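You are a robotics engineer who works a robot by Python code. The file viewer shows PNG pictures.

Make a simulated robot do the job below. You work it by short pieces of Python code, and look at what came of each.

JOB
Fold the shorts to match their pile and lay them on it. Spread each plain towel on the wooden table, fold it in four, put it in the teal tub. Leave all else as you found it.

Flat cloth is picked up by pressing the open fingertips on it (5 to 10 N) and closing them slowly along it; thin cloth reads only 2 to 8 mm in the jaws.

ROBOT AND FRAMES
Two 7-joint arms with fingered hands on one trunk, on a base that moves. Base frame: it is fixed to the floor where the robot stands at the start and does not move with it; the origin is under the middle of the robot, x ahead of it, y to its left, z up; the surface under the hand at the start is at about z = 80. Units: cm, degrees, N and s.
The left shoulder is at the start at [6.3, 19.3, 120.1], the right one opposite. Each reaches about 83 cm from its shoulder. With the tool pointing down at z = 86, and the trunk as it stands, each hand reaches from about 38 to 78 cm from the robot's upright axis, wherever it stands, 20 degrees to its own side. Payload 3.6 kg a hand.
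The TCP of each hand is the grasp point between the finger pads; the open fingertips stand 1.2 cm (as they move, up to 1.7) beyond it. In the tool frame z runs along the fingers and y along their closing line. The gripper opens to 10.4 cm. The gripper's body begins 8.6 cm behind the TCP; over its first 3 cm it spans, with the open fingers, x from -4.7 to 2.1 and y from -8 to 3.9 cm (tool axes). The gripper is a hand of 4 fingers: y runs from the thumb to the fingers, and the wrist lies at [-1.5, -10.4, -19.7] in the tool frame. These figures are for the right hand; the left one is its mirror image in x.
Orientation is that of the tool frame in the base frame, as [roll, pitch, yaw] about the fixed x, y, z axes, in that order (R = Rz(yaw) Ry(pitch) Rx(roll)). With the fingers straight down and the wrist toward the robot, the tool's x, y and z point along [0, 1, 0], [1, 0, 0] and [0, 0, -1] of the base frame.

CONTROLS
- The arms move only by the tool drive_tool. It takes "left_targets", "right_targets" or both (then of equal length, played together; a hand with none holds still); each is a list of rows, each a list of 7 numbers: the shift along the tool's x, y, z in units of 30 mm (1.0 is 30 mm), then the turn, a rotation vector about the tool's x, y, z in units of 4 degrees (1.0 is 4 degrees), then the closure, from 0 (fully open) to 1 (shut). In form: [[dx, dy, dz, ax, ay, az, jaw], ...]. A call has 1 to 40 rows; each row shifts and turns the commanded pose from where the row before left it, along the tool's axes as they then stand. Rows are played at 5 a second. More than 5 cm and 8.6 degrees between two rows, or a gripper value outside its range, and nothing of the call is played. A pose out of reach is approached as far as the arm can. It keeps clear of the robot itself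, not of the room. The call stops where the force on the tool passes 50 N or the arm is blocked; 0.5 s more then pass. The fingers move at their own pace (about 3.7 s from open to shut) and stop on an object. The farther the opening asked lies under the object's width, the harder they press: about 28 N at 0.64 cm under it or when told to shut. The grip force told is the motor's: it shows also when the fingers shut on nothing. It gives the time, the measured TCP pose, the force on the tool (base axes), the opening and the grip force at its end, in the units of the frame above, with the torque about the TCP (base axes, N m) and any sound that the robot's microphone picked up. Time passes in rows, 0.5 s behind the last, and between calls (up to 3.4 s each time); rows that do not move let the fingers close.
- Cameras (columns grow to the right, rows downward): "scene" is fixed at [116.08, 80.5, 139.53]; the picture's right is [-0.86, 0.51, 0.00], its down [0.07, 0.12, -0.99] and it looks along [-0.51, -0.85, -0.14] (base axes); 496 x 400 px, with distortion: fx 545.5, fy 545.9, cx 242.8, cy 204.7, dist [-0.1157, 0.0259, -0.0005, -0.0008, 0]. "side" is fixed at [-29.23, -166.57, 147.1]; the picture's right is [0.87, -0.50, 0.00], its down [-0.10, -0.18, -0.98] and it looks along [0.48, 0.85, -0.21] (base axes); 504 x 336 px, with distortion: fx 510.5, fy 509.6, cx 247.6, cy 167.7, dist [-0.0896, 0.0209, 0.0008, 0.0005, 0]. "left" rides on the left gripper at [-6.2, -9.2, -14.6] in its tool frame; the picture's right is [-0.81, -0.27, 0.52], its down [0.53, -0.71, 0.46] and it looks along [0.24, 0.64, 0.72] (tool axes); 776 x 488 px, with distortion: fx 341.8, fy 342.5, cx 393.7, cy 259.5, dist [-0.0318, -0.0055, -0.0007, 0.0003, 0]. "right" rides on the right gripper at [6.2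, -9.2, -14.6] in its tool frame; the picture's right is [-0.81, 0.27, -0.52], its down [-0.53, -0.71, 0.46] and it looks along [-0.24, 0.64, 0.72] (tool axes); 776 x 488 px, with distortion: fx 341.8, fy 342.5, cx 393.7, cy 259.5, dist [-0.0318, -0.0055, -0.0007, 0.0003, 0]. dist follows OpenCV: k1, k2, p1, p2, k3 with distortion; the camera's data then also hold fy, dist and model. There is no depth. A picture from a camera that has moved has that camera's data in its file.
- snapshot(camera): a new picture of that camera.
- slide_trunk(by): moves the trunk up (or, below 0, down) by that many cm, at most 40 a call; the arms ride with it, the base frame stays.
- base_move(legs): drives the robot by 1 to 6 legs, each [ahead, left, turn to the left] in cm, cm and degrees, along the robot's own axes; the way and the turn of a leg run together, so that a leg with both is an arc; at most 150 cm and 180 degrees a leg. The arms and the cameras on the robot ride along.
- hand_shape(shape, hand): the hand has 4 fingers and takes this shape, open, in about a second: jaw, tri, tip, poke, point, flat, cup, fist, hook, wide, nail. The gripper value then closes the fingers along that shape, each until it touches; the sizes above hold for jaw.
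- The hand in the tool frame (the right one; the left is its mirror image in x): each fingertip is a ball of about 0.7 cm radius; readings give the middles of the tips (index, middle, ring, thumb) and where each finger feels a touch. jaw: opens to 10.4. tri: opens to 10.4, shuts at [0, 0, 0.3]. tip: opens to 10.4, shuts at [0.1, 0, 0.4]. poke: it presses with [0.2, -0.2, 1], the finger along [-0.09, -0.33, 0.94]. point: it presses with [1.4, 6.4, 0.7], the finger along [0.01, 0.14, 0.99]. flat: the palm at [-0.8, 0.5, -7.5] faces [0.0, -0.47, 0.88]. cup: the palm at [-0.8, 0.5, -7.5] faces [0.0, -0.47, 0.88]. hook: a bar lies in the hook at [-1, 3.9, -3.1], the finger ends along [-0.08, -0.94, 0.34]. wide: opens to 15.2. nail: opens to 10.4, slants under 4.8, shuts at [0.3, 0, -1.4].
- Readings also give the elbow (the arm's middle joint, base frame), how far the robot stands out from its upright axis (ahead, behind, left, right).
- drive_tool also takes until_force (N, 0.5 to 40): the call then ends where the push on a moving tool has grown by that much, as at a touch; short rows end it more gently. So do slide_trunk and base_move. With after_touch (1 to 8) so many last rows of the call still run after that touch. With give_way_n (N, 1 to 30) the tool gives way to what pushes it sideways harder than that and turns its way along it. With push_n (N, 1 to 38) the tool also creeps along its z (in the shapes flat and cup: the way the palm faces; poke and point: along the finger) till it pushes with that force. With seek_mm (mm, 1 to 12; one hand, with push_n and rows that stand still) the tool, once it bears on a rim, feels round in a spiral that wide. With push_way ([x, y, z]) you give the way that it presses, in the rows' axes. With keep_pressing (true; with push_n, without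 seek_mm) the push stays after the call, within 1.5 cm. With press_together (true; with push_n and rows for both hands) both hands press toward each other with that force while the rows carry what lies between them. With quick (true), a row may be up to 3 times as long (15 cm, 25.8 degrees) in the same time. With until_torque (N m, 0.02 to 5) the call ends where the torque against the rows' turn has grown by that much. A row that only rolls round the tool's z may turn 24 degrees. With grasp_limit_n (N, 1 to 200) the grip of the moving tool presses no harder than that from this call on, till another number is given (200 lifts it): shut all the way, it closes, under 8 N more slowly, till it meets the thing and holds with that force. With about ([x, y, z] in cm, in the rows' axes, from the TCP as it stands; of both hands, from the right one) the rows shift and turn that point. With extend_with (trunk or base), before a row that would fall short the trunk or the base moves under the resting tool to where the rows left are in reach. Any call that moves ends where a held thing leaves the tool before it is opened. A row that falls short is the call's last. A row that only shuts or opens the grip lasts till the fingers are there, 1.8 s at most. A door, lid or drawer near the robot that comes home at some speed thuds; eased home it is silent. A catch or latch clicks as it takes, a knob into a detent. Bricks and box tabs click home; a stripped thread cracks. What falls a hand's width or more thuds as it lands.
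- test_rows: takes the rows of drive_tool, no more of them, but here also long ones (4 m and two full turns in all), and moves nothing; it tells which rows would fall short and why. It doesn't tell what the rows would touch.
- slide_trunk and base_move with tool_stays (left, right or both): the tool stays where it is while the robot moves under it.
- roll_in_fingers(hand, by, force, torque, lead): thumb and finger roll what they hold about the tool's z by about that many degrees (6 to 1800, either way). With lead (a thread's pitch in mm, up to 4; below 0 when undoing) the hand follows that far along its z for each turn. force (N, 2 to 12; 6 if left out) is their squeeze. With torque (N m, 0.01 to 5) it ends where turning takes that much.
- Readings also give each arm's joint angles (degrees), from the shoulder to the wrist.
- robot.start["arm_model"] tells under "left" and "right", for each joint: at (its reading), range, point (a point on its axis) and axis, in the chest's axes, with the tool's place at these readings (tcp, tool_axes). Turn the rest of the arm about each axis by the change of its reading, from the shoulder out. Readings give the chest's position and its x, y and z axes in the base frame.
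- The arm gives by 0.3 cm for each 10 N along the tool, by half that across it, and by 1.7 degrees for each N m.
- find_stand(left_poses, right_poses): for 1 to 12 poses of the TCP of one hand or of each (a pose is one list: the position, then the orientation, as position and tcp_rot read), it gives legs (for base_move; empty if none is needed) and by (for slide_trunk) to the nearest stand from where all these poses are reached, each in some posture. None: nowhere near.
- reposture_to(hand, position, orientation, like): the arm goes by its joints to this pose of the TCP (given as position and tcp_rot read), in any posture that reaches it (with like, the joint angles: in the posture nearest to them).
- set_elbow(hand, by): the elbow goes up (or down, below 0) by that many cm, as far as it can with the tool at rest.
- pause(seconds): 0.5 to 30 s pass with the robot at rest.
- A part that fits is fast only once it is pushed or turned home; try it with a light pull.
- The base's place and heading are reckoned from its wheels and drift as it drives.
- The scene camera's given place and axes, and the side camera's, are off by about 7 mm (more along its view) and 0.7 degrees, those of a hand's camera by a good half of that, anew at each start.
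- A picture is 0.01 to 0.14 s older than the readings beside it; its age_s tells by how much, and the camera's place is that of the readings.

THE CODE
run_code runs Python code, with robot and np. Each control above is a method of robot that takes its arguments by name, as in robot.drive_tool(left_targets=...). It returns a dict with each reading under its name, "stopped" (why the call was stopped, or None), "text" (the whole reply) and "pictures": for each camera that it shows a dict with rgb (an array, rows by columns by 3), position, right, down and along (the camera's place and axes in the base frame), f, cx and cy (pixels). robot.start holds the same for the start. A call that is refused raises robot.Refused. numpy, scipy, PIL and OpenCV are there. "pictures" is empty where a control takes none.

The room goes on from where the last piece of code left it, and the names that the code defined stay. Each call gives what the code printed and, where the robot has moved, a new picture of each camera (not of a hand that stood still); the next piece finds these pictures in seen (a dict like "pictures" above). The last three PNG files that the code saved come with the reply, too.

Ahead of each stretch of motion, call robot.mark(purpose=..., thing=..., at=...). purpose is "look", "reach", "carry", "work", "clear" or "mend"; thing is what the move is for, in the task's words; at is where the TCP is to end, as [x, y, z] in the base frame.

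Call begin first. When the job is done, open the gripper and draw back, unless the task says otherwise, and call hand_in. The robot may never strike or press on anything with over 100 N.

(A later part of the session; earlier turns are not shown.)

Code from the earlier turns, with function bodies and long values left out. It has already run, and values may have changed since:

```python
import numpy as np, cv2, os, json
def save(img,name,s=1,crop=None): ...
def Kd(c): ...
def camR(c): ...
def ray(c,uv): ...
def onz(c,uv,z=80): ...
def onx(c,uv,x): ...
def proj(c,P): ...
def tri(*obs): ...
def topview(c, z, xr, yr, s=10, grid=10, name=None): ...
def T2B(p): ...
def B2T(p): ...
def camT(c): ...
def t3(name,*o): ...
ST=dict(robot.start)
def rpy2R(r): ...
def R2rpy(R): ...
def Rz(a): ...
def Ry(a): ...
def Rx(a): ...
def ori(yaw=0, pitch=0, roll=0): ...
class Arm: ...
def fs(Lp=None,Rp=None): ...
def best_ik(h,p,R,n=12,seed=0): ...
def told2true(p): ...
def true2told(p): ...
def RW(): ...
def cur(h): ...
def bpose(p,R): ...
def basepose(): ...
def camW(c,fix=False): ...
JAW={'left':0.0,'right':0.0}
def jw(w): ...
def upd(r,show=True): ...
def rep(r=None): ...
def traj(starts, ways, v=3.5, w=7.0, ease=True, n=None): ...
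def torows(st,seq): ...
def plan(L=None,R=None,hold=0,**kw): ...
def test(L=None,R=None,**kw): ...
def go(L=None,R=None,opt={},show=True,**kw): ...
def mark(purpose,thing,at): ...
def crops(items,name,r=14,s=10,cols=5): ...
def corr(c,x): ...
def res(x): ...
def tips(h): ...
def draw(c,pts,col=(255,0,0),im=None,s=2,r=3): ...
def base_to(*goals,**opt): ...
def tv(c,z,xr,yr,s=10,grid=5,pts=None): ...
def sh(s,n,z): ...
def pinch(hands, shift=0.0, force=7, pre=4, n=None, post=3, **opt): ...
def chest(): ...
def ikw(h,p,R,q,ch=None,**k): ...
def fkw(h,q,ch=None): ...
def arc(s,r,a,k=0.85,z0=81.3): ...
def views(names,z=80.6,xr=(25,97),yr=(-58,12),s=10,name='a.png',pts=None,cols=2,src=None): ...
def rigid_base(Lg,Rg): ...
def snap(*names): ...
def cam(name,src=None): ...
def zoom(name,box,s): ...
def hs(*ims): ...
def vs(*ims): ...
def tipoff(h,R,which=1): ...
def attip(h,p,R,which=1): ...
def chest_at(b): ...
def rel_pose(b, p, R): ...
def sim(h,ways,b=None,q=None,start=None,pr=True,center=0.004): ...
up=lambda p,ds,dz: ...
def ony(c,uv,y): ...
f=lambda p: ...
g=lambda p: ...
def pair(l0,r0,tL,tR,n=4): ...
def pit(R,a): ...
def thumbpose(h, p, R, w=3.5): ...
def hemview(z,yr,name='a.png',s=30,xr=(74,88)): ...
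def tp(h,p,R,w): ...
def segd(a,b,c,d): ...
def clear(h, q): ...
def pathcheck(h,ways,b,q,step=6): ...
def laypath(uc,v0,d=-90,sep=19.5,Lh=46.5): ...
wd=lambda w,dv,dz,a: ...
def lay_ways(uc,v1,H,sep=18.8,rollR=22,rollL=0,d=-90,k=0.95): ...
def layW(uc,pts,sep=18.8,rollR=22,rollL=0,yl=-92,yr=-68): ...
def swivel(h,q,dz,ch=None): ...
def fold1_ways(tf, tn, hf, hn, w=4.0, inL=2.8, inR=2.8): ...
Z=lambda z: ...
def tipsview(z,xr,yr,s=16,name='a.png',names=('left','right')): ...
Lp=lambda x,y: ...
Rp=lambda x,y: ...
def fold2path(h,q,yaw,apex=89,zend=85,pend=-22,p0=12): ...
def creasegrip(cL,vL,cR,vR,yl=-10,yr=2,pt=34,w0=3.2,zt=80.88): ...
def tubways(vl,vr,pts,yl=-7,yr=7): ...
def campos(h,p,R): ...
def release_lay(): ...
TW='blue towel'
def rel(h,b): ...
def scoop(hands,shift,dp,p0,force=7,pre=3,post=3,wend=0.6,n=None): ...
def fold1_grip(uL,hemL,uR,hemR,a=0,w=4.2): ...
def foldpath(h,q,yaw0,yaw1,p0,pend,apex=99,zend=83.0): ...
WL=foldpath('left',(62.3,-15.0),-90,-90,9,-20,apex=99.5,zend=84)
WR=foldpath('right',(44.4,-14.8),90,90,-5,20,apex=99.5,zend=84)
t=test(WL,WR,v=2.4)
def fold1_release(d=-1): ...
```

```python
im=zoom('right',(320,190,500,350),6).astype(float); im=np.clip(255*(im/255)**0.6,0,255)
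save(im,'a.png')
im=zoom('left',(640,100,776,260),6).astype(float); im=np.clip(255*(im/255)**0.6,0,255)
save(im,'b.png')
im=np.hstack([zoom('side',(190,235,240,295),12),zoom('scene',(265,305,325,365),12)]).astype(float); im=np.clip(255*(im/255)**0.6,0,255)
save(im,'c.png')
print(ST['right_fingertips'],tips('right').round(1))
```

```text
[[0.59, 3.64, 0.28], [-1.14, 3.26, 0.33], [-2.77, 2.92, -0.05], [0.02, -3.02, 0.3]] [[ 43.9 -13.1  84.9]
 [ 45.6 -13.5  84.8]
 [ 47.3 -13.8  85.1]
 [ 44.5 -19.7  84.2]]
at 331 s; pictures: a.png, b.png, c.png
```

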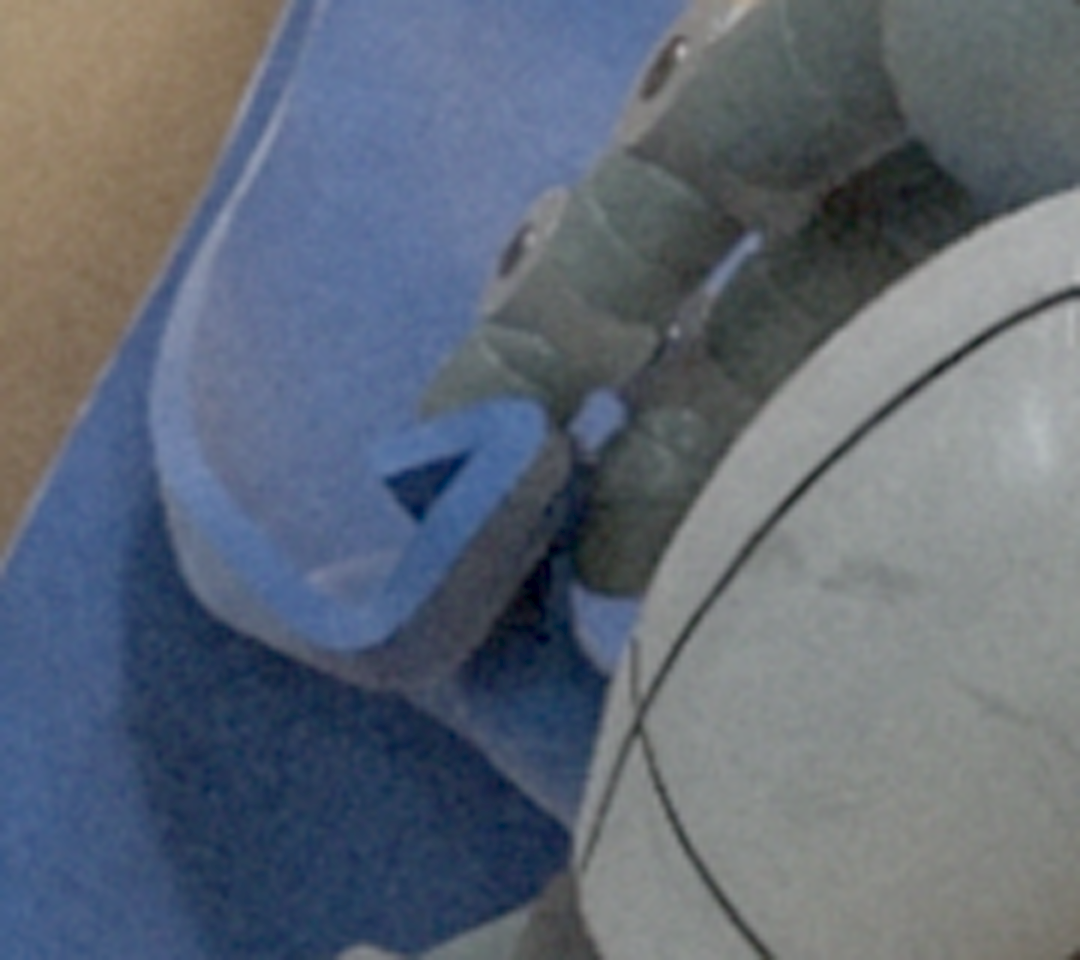

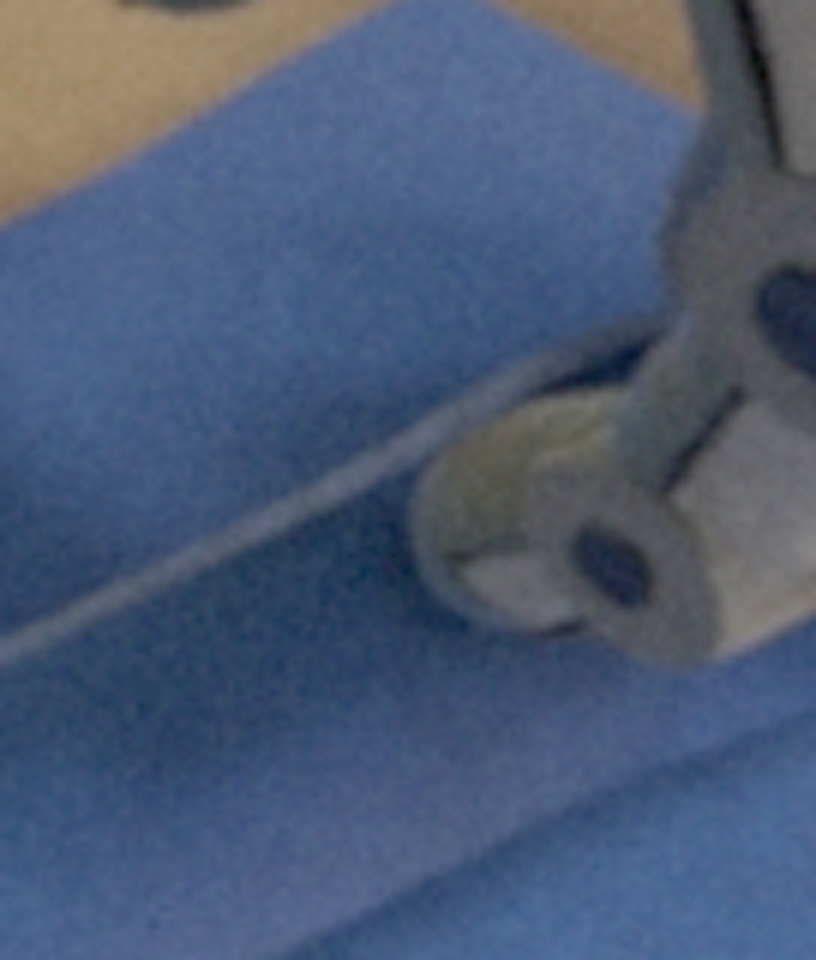

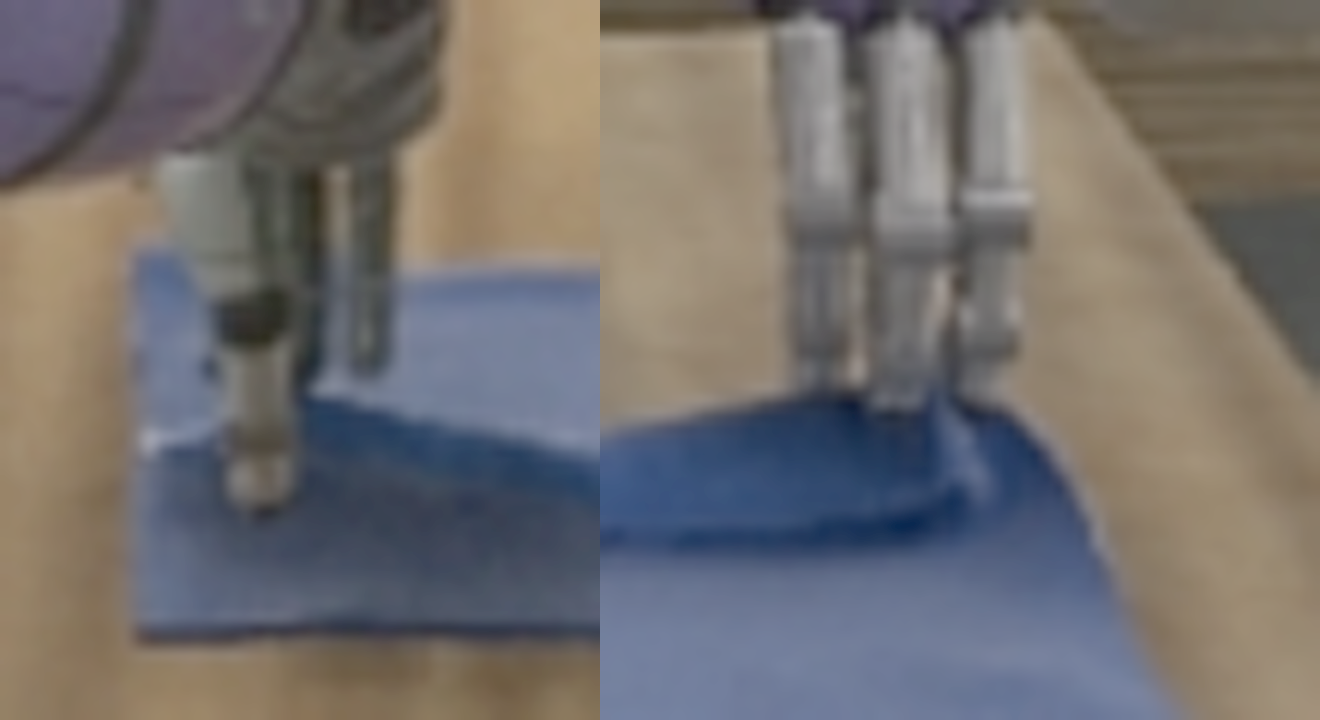

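```python
RL=ori(-90,28)
WL=[attip('left',(59.5,-12,85.5),ori(-90,12),3),attip('left',(56,-9.5,83.5),RL,3)]
t=test(WL+[attip('left',(56,-9.5,81),RL,3)])
if 'every row' in t['text']:
    mark('mend','blue towel',(42,-26,83.3))
    r=go(WL,v=2.5,show=False)
    r=go([attip('left',(56,-9.5,80.9),RL,3)],n=3,ease=False,opt=dict(until_force=5))
    print(tips('left').round(1))
    RR=cur('right')[1]
    WR=[attip('right',(45.4,-16.5,85),RR,1),attip('right',(45.0,-20,83.3),RR,1),attip('right',(42.6,-23.2,83.3),RR,1)]
    t=test(None,WR,v=1.2)
```

```text
8 rows: every row is in reach
left fingertips at the last pose, as now bent (base frame): [[45.2, -35.4, 83.7], [46.7, -36.1, 83.7], [48.3, -36.7, 84.1], [47.8, -30.8, 81.0]]
3 rows
STOPPED stopped in row 3 (left hand): the force on the tool changed by as much as was asked; the commanded pose now lies on the row's line, as far along as the tool got
left [ 56. -12.  83.] z [-0.   -0.47 -0.88] y [-0.   -0.88  0.47] F [ 0.7 -0.   2. ] w 4.35 g 0.1 q [66, 24, -59, 81, 104, -49, -69]
right [ 44.5 -16.7  84.8] z [-0.    0.11 -0.99] y [0.   0.99 0.11] F [0.3 0.2 0.3] w 4.51 g 0.1 q [73, 65, -74, 120, 96, -46, -50]
t 335.2 base [ 9.  -4.6  0.4] chest [10.89, -9.7, 120.75] [0.8317, -0.3517, -0.4297] out [54.0, 26.0, 38.0, 53.0]
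[[ 55.4 -14.7  84. ]
 [ 57.1 -14.8  84. ]
 [ 58.8 -14.6  84.4]
 [ 56.1  -9.6  81.3]]
11 rows: every row is in reach
right fingertips at the last pose, as now bent (base frame): [[28.4, -37.6, 83.3], [30.0, -38.2, 83.3], [31.5, -38.8, 83.7], [26.6, -43.3, 82.8]]
at 335 s; pictures: scene, right, left, side
```

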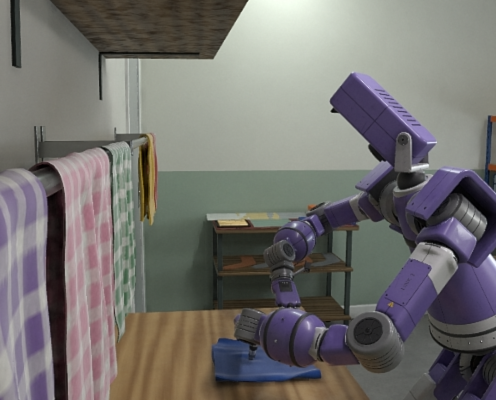

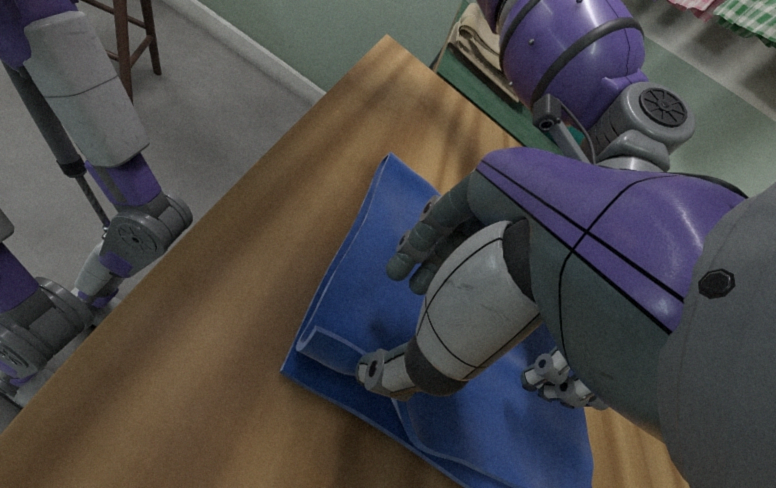

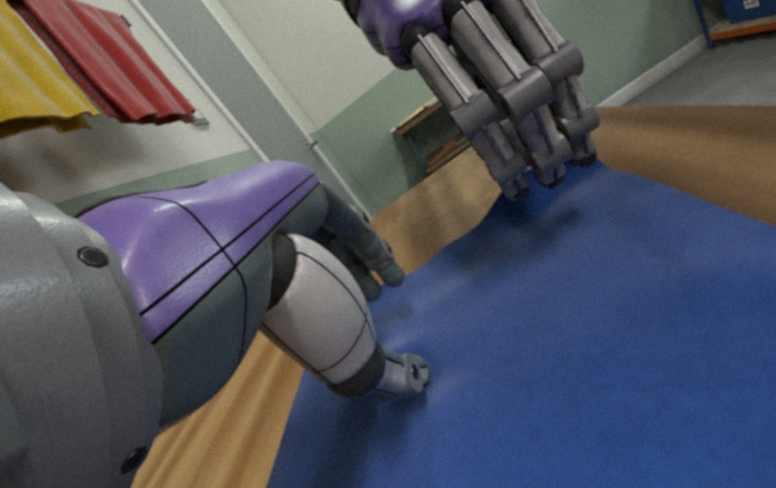

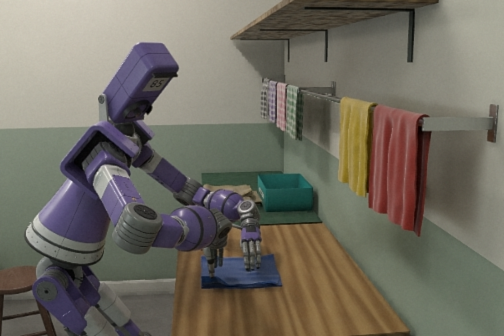

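```python
snap()
def gam(im,g=0.6): return np.clip(255*(im.astype(float)/255)**g,0,255).astype(np.uint8)
save(gam(zoom('right',(260,270,520,488),4)),'b.png')
views(['left','right','side','scene'],z=81.4,xr=(34,76),yr=(-32,14),s=13,pts=np.vstack([tips('left'),tips('right')]))
save(gam(zoom('side',(185,240,305,300),9)),'c.png')
```

```text
at 335 s; pictures: b.png, a.png, c.png
```

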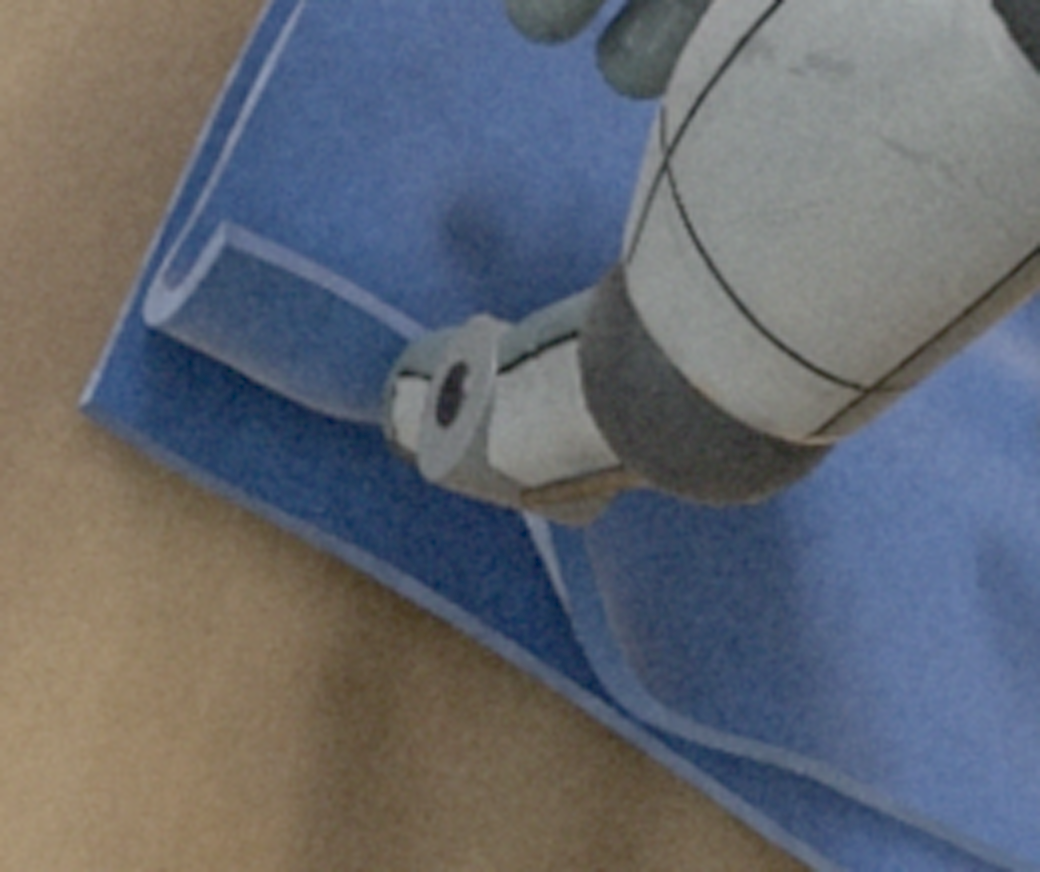

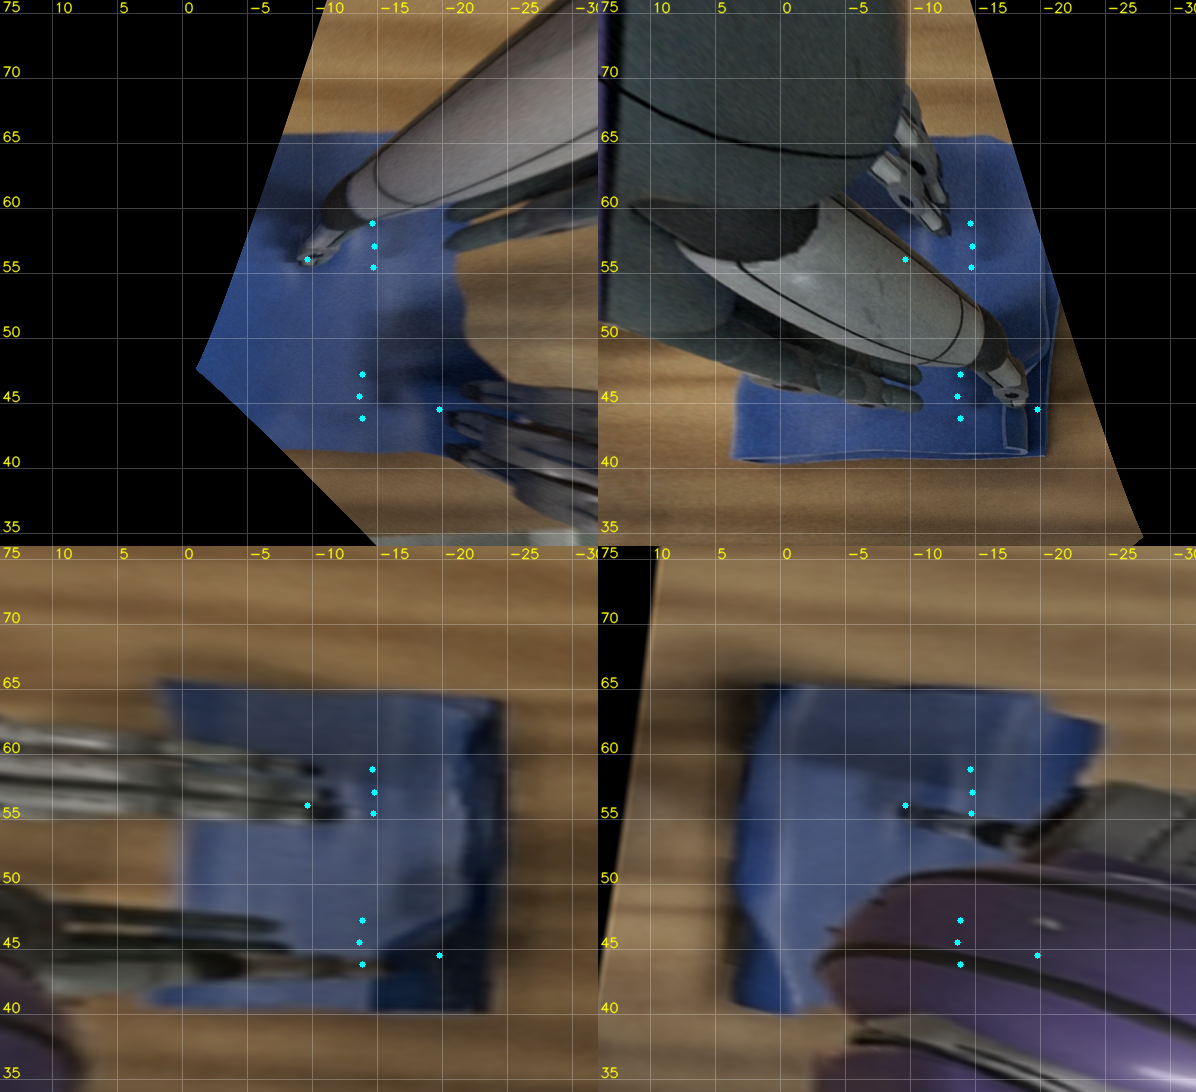

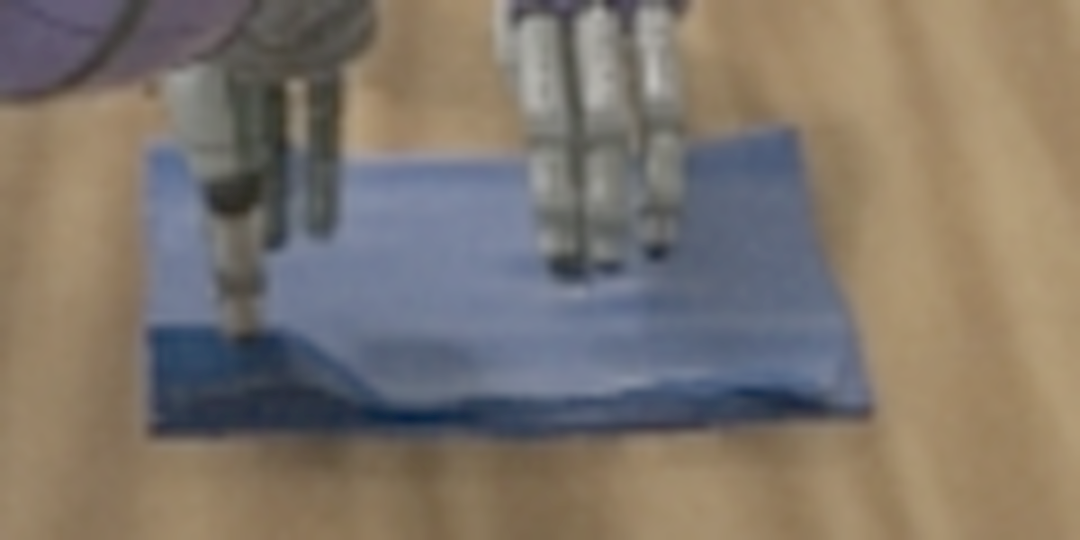

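```python
RR=ori(90,-15)
WR=[attip('right',(44.0,-15.5,83.6),ori(90,-8),1),attip('right',(43.8,-18.5,83.3),RR,1),attip('right',(43.8,-21,82.8),RR,1),attip('right',(43.6,-22.3,86),RR,1)]
t=test(None,WR,v=1.3)
if 'every row' in t['text']:
    r=go(None,WR,v=1.3)
    snap()
    views(['left','right','side','scene'],z=81.4,xr=(34,76),yr=(-32,14),s=13)
    save(gam(zoom('side',(185,240,305,300),9)),'c.png')
```

```text
11 rows: every row is in reach
right fingertips at the last pose, as now bent (base frame): [[29.7, -37.1, 86.0], [31.3, -37.7, 86.0], [32.8, -38.3, 86.4], [28.0, -42.7, 87.7]]
11 rows
left [ 56. -12.  83.] z [-0.01 -0.47 -0.88] y [-0.   -0.88  0.47] F [ 0.2 -0.2  3.6] w 4.44 g 0.0 q [66, 24, -59, 81, 104, -49, -69]
right [ 42.5 -25.1  87.2] z [-0.   -0.25 -0.97] y [-0.    0.97 -0.25] F [ 0.3 -0.1  0. ] w 4.51 g 0.1 q [80, 72, -74, 129, 84, -64, -36]
t 337.8 base [ 9.  -4.6  0.4] chest [10.88, -9.71, 120.75] [0.8317, -0.3516, -0.4297] out [54.0, 26.0, 38.0, 55.0]
at 338 s; pictures: scene, right, side, a.png, c.png
```

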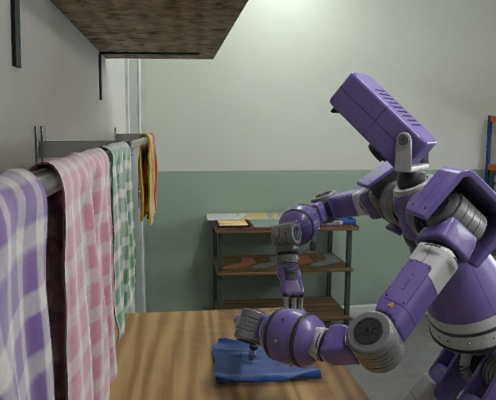

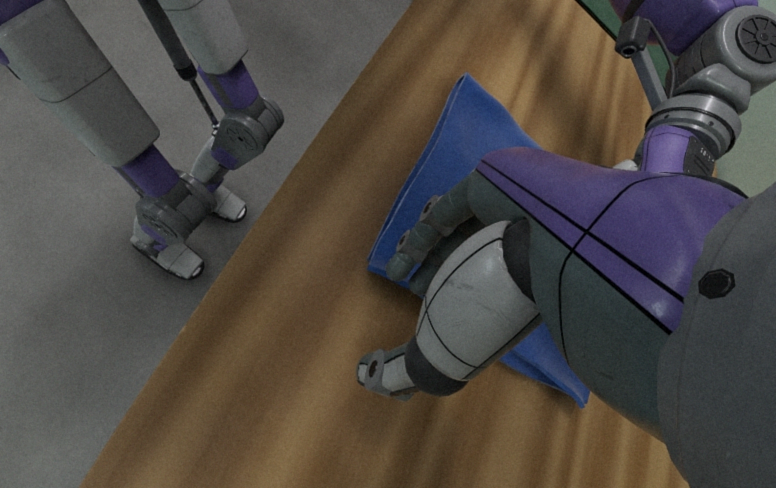

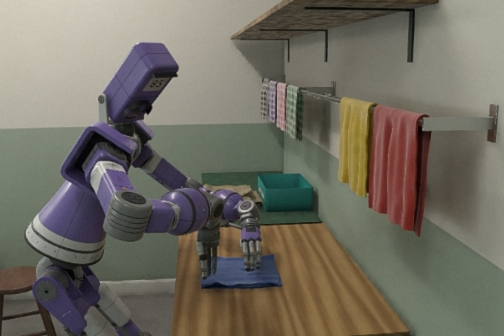

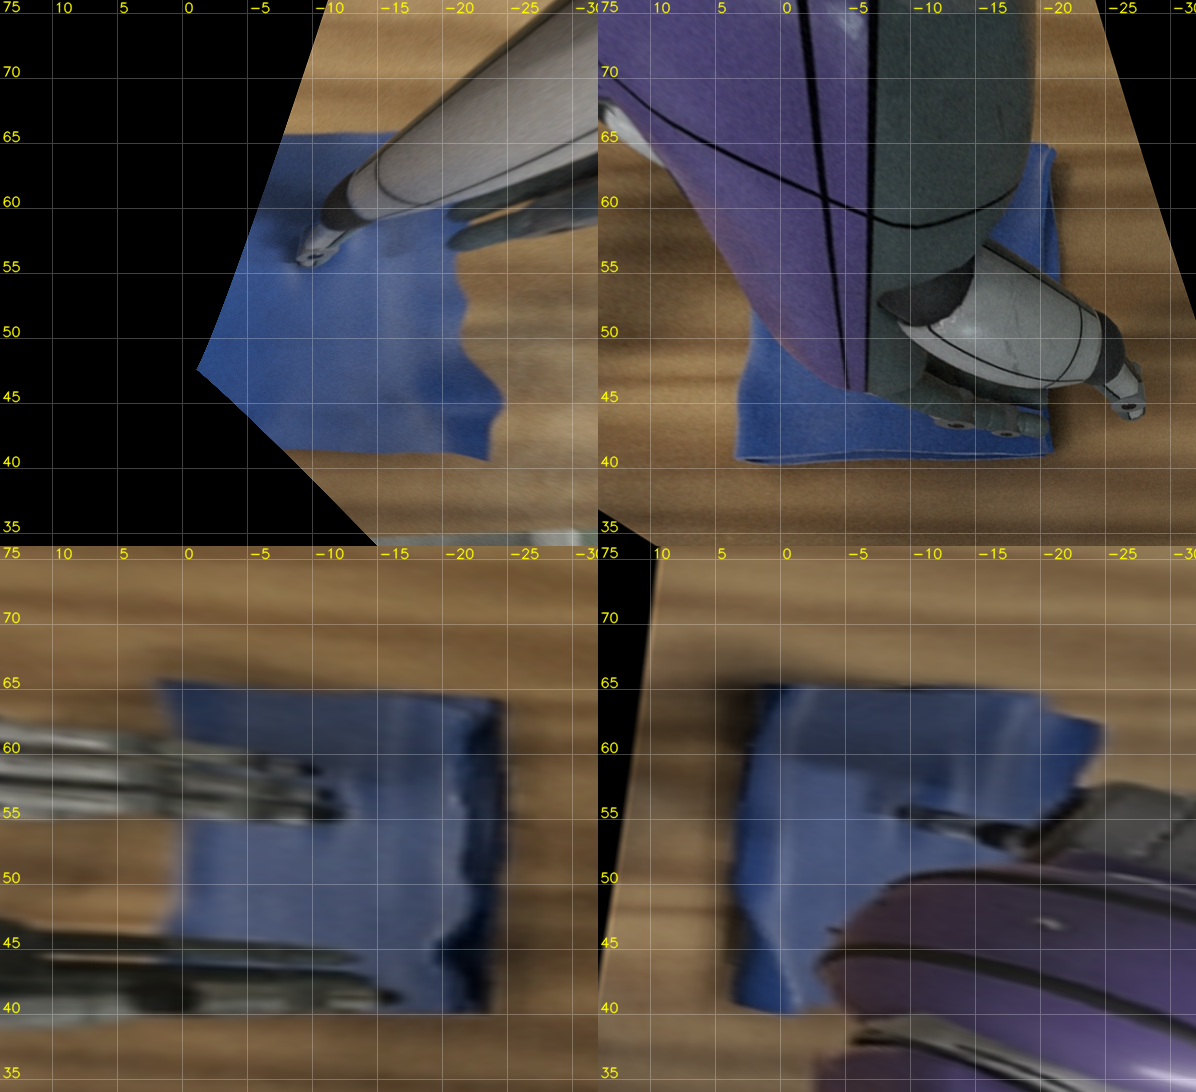

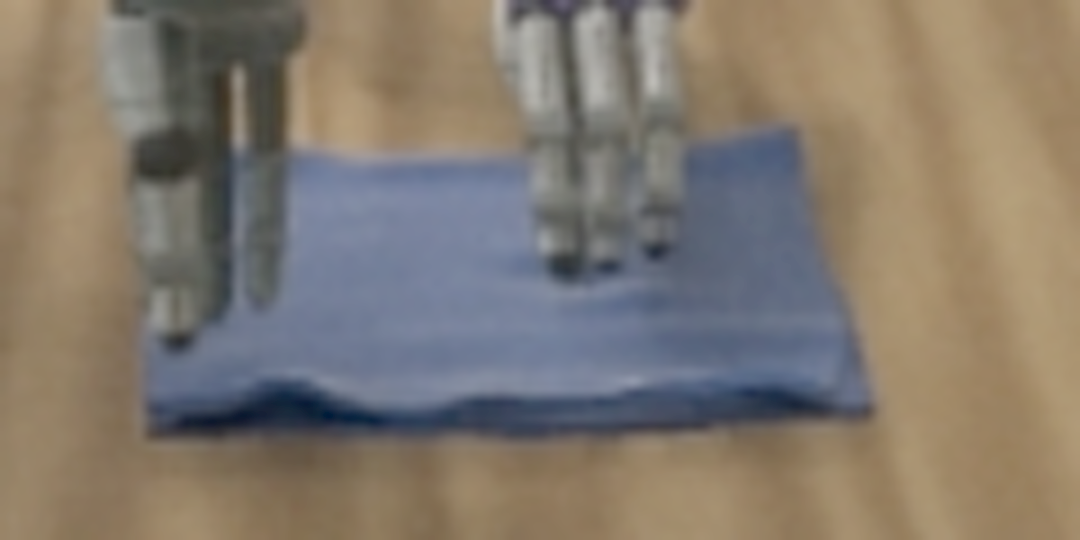

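```python
WL=[((55,-9.5,88),ori(-85,24),jw(4)),((48,-1.5,89),ori(-40,12),jw(3.8)),((42.5,-0.6,87),ori(-5,6),jw(3.6))]
WR=[((42.5,-24,89),ori(70,-10),jw(4)),((42.5,-20,89),ori(35,0),jw(3.8)),((42.5,-17.5,87),ori(5,6),jw(3.6))]
L2=[((42.5,-0.6,81.4),ori(-5,6)),((44,-0.6,81.4),ori(-5,12)),((52,-0.6,89),ori(-5,-5)),((59.5,-0.6,84.8),ori(-5,-22))]
R2=[((42.5,-17.5,81.4),ori(5,6)),((44,-17.5,81.4),ori(5,12)),((52,-17.5,89),ori(5,-5)),((59.5,-17.5,84.8),ori(5,-22))]
t=test(WL+L2,WR+R2,v=4,w=8)
sim('left',WL+L2); sim('right',WR+R2)
```

```text
22 rows: left hand would fall short: row 12, 13, 22 (row 12: joint 4 at its end (1 is at the shoulder); short by 1.3 cm and 6.0 degrees; another posture of the arm reaches the last pose; with extend_with the robot looks for a place from which the rows are in reach)
right hand would fall short: row 8, 9, 10, 11, 12, 13, 14 (row 8: joint 4 at its end (1 is at the shoulder); short by 0.3 cm and 2.0 degrees; another posture of the arm reaches the last pose; with extend_with the robot looks for a place from which the rows are in reach)
left fingertips at the last pose, as now bent (base frame): [[56.4, -25.7, 83.2], [57.2, -24.2, 83.2], [58.3, -22.8, 83.5], [51.9, -22.5, 85.5]]
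right fingertips at the last pose, as now bent (base frame): [[50.4, -39.8, 83.3], [50.0, -41.4, 83.2], [49.6, -43.0, 83.6], [45.0, -38.6, 85.6]]
  left [ 55. -10.  88.] q [71, 34, -62, 98, 95, -45, -48] err 0.0 elbow [ 36.  30. 102.]
  left [48. -2. 89.] q [53, 45, -56, 138, 23, -65, 36] err 0.0 elbow [ 28.  35. 100.]
  left [42. -1. 87.] q [42, 28, -64, 143, -11, -104, 59] err 0.7 elbow [25. 27. 93.]
  left [42. -1. 81.] q [38, 32, -66, 136, -15, -92, 64] err 0.0 elbow [22. 29. 93.]
  left [44. -1. 81.] q [37, 33, -67, 135, -22, -87, 66] err 0.0 elbow [22. 29. 93.]
  left [52. -1. 89.] q [57, 22, -49, 126, 17, -106, 52] err 0.0 elbow [33. 25. 96.]
  left [60. -1. 85.] q [68, 15, -46, 92, 31, -100, 41] err 0.0 elbow [38. 21. 99.]
  right [ 42. -24.  89.] q [79, 77, -72, 135, 78, -56, -14] err 0.0 elbow [ 24. -54. 115.]
  right [ 42. -20.  89.] q [72, 76, -74, 143, 43, -52, 40] err 2.4 elbow [ 24. -53. 113.]
  right [ 42. -18.  87.] q [70, 55, -85, 143, 9, -87, 83] err 5.0 elbow [ 30. -48. 105.]
  right [ 42. -18.  81.] q [63, 57, -91, 142, -7, -82, 88] err 2.1 elbow [ 27. -49. 105.]
  right [ 44. -18.  81.] q [61, 57, -92, 140, -15, -80, 90] err 0.0 elbow [ 27. -49. 104.]
  right [ 52. -18.  89.] q [84, 53, -77, 132, 37, -82, 73] err 0.0 elbow [ 34. -47. 109.]
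  right [ 60. -18.  85.] q [89, 40, -77, 98, 58, -79, 53] err 0.0 elbow [ 39. -42. 109.]
at 338 s; pictures: scene, side
```

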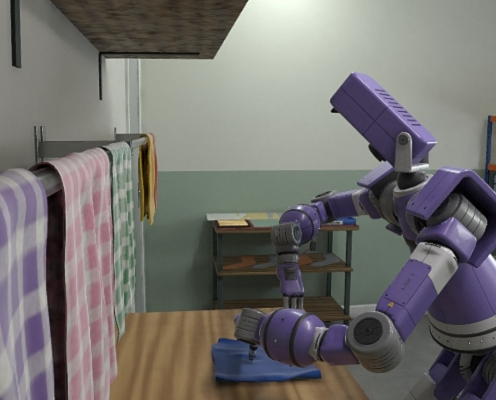

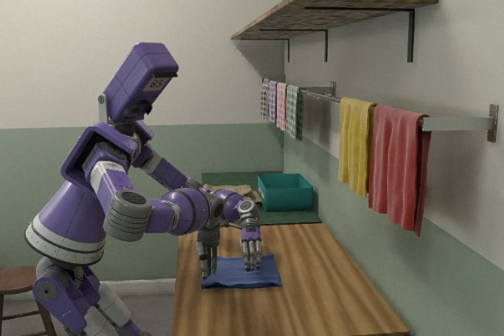

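```python
b=(3,-7,0)
qL,_=sim('left',[((55,-9.5,88),ori(-85,24))])
WL=[((46,-4,89),ori(-40,12),jw(3.8)),((42.5,-0.6,87),ori(-5,6),jw(3.6))]
WR=[((40,-21,89),ori(40,0),jw(3.8)),((42.5,-17.5,87),ori(5,6),jw(3.6))]
sim('left',WL+L2,b=b,q=qL); sim('right',WR+R2,b=b)
```

```text
left [ 55. -10.  88.] q [71, 34, -62, 98, 95, -45, -48] err 0.0 elbow [ 36.  30. 102.]
  left [46. -4. 89.] q [58, 44, -57, 131, 28, -62, 33] err 0.0 elbow [ 24.  32. 101.]
  left [42. -1. 87.] q [48, 34, -57, 138, 2, -96, 60] err 0.0 elbow [22. 28. 96.]
  left [42. -1. 81.] q [44, 36, -60, 131, -4, -85, 62] err 0.0 elbow [19. 28. 95.]
  left [44. -1. 81.] q [42, 36, -61, 129, -11, -80, 64] err 0.0 elbow [19. 29. 95.]
  left [52. -1. 89.] q [64, 27, -49, 116, 25, -96, 50] err 0.0 elbow [29. 24. 99.]
  left [60. -1. 85.] q [77, 16, -49, 77, 37, -91, 36] err 0.0 elbow [ 35.  19. 102.]
  right [ 40. -21.  89.] q [72, 69, -70, 140, 44, -56, 35] err 0.0 elbow [ 20. -55. 111.]
  right [ 42. -18.  87.] q [62, 49, -70, 140, 10, -88, 74] err 0.0 elbow [ 24. -48. 102.]
  right [ 42. -18.  81.] q [57, 48, -74, 133, 1, -80, 76] err 0.0 elbow [ 22. -48. 101.]
  right [ 44. -18.  81.] q [55, 49, -75, 131, -7, -77, 78] err 0.0 elbow [ 22. -48. 101.]
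  right [ 52. -18.  89.] q [77, 41, -64, 118, 36, -85, 61] err 0.0 elbow [ 30. -45. 105.]
  right [ 60. -18.  85.] q [85, 27, -65, 79, 52, -83, 41] err 0.0 elbow [ 35. -38. 106.]
at 338 s; pictures: none, as the robot has not moved
```

```python
mark('reach','blue towel',(42.5,-0.6,81.4))
r=go([((55.5,-10.5,88.5),ori(-82,22),jw(4))],v=3,show=False)
r=base_to(b)
WL=[((45.5,-5,89),ori(-42,12),jw(3.8)),((42.5,-0.6,87),ori(-5,6),jw(3.6))]
WR=[((40,-22,88.5),ori(45,-3),jw(3.8)),((42.5,-17.5,87),ori(5,6),jw(3.6))]
t=test(WL+L2,WR+R2,v=4,w=8)
if 'every row' in t['text']:
    r=go(WL,WR,v=4,w=8)
    snap()
    views(['left','right'],z=80.8,xr=(34,72),yr=(-27,9),s=20,pts=np.vstack([tips('left'),tips('right')]))
```

```text
left [ 49.6 -13.3  88.3] z [ 0.05 -0.38 -0.92] y [ 0.12 -0.92  0.38] F [ 0.2  0.3 -0.2] w 4.03 g 0.1 q [72, 33, -63, 99, 88, -44, -39]
right [ 36.5 -27.9  87.2] z [-0.   -0.26 -0.97] y [ 0.01  0.97 -0.26] F [0.3 0.3 0.1] w 4.51 g 0.1 q [80, 72, -74, 130, 83, -64, -36]
t 340.6 base [ 3.5 -7.3 -0.2] chest [4.55, -9.71, 120.75] [0.8279, -0.36, -0.4302] out [51.0, 26.0, 41.0, 55.0]
20 rows: every row is in reach
left fingertips at the last pose, as now bent (base frame): [[56.2, -25.7, 83.5], [57.0, -24.2, 83.5], [58.0, -22.8, 83.8], [52.0, -22.7, 85.6]]
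right fingertips at the last pose, as now bent (base frame): [[50.4, -39.8, 83.4], [49.9, -41.4, 83.4], [49.6, -43.0, 83.7], [44.9, -38.6, 85.7]]
13 rows
left [42.4 -0.6 87. ] z [ 0.11 -0.01 -0.99] y [ 0.99 -0.09  0.11] F [ 0.2  0.4 -0.1] w 3.67 g 0.0 q [46, 34, -55, 138, 0, -96, 58]
right [ 42.4 -17.5  87. ] z [ 0.1   0.01 -0.99] y [0.99 0.09 0.1 ] F [ 0.2  0.2 -0.1] w 3.72 g 0.0 q [62, 49, -70, 141, 9, -88, 73]
t 343.6 base [ 3.4 -7.3 -0.2] chest [4.46, -9.7, 120.75] [0.828, -0.3601, -0.4298] out [45.0, 26.0, 42.0, 48.0]
at 344 s; pictures: scene, right, left, side, a.png
```

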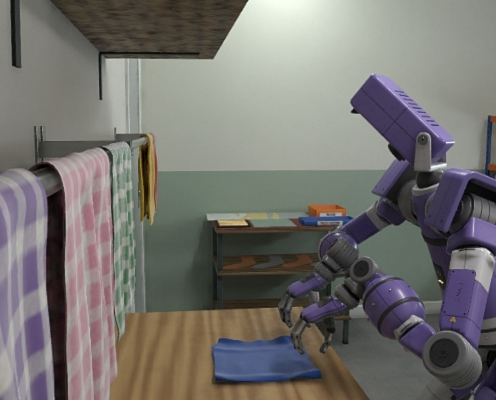

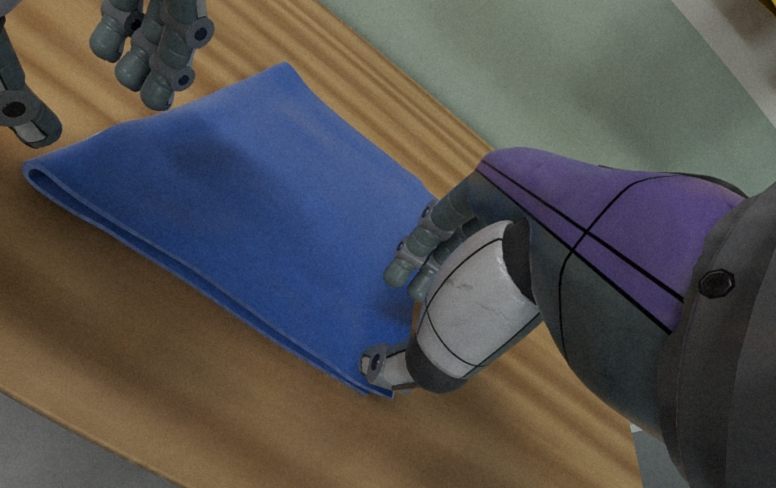

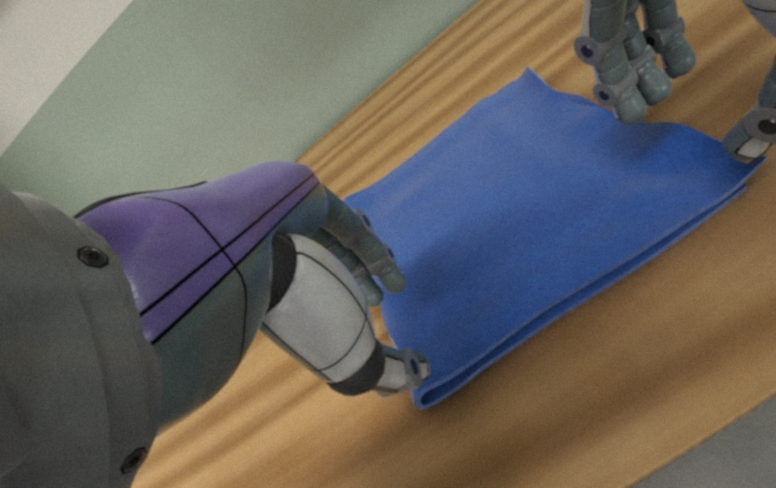

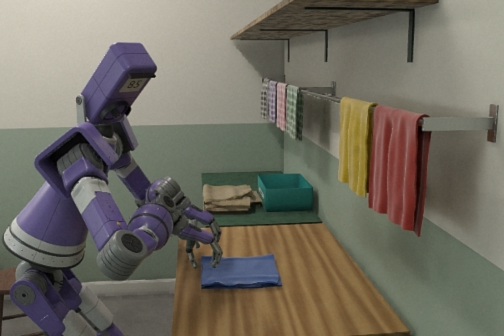

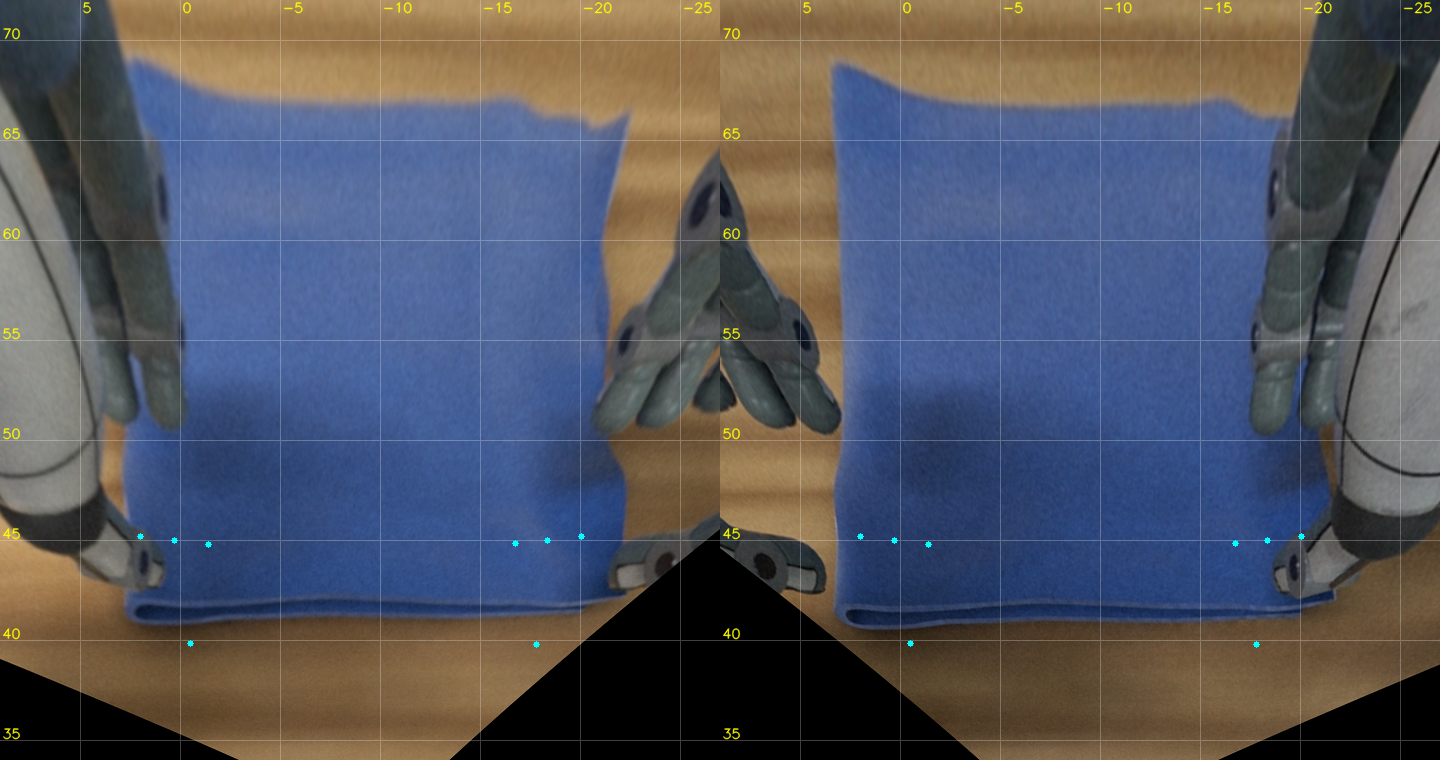

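```python
def fold2_grip(eL,vL,eR,vR,yl=-5,yr=5):
    RL=ori(yl,6); RR=ori(yr,6)
    r=go([attip('left',(eL-0.9,vL,84),RL,3),attip('left',(eL-0.9,vL,81.0),RL,3)],[attip('right',(eR-0.9,vR,84),RR,3),attip('right',(eR-0.9,vR,81.0),RR,3)],v=2.2,show=False)
    return scoop(['left','right'],1.5,6,6,wend=0.8)
r=fold2_grip(41.2,-0.4,41.3,-17.4)
print(tips('left').round(1),tips('right').round(1))
snap()
views(['left','right'],z=81.3,xr=(34,72),yr=(-27,9),s=20,pts=np.vstack([tips('left'),tips('right')]))
```

```text
left [44.4 -0.8 81.4] z [ 0.21 -0.02 -0.98] y [ 0.97 -0.09  0.21] F [ 0.6 -2.   7.1] w 0.49 g 28.1 q [40, 35, -58, 129, -12, -79, 62]
right [ 44.5 -17.   81.5] z [ 0.21  0.01 -0.98] y [0.97 0.09 0.21] F [-0.3  0.2  7. ] w 0.66 g 28.2 q [56, 47, -75, 130, -7, -77, 77]
t 348.3 base [ 3.4 -7.3 -0.2] chest [4.37, -9.69, 120.75] [0.8283, -0.3602, -0.4292] out [46.0, 26.0, 43.0, 47.0]
[[45.4 -1.5 81.2]
 [45.2  0.1 81.4]
 [45.   1.8 81.4]
 [43.9 -1.1 81.3]] [[ 45.8 -16.5  81.3]
 [ 45.8 -18.1  81.4]
 [ 45.4 -19.5  81.5]
 [ 44.  -17.2  81.2]]
at 348 s; pictures: scene, right, left, side, a.png
```

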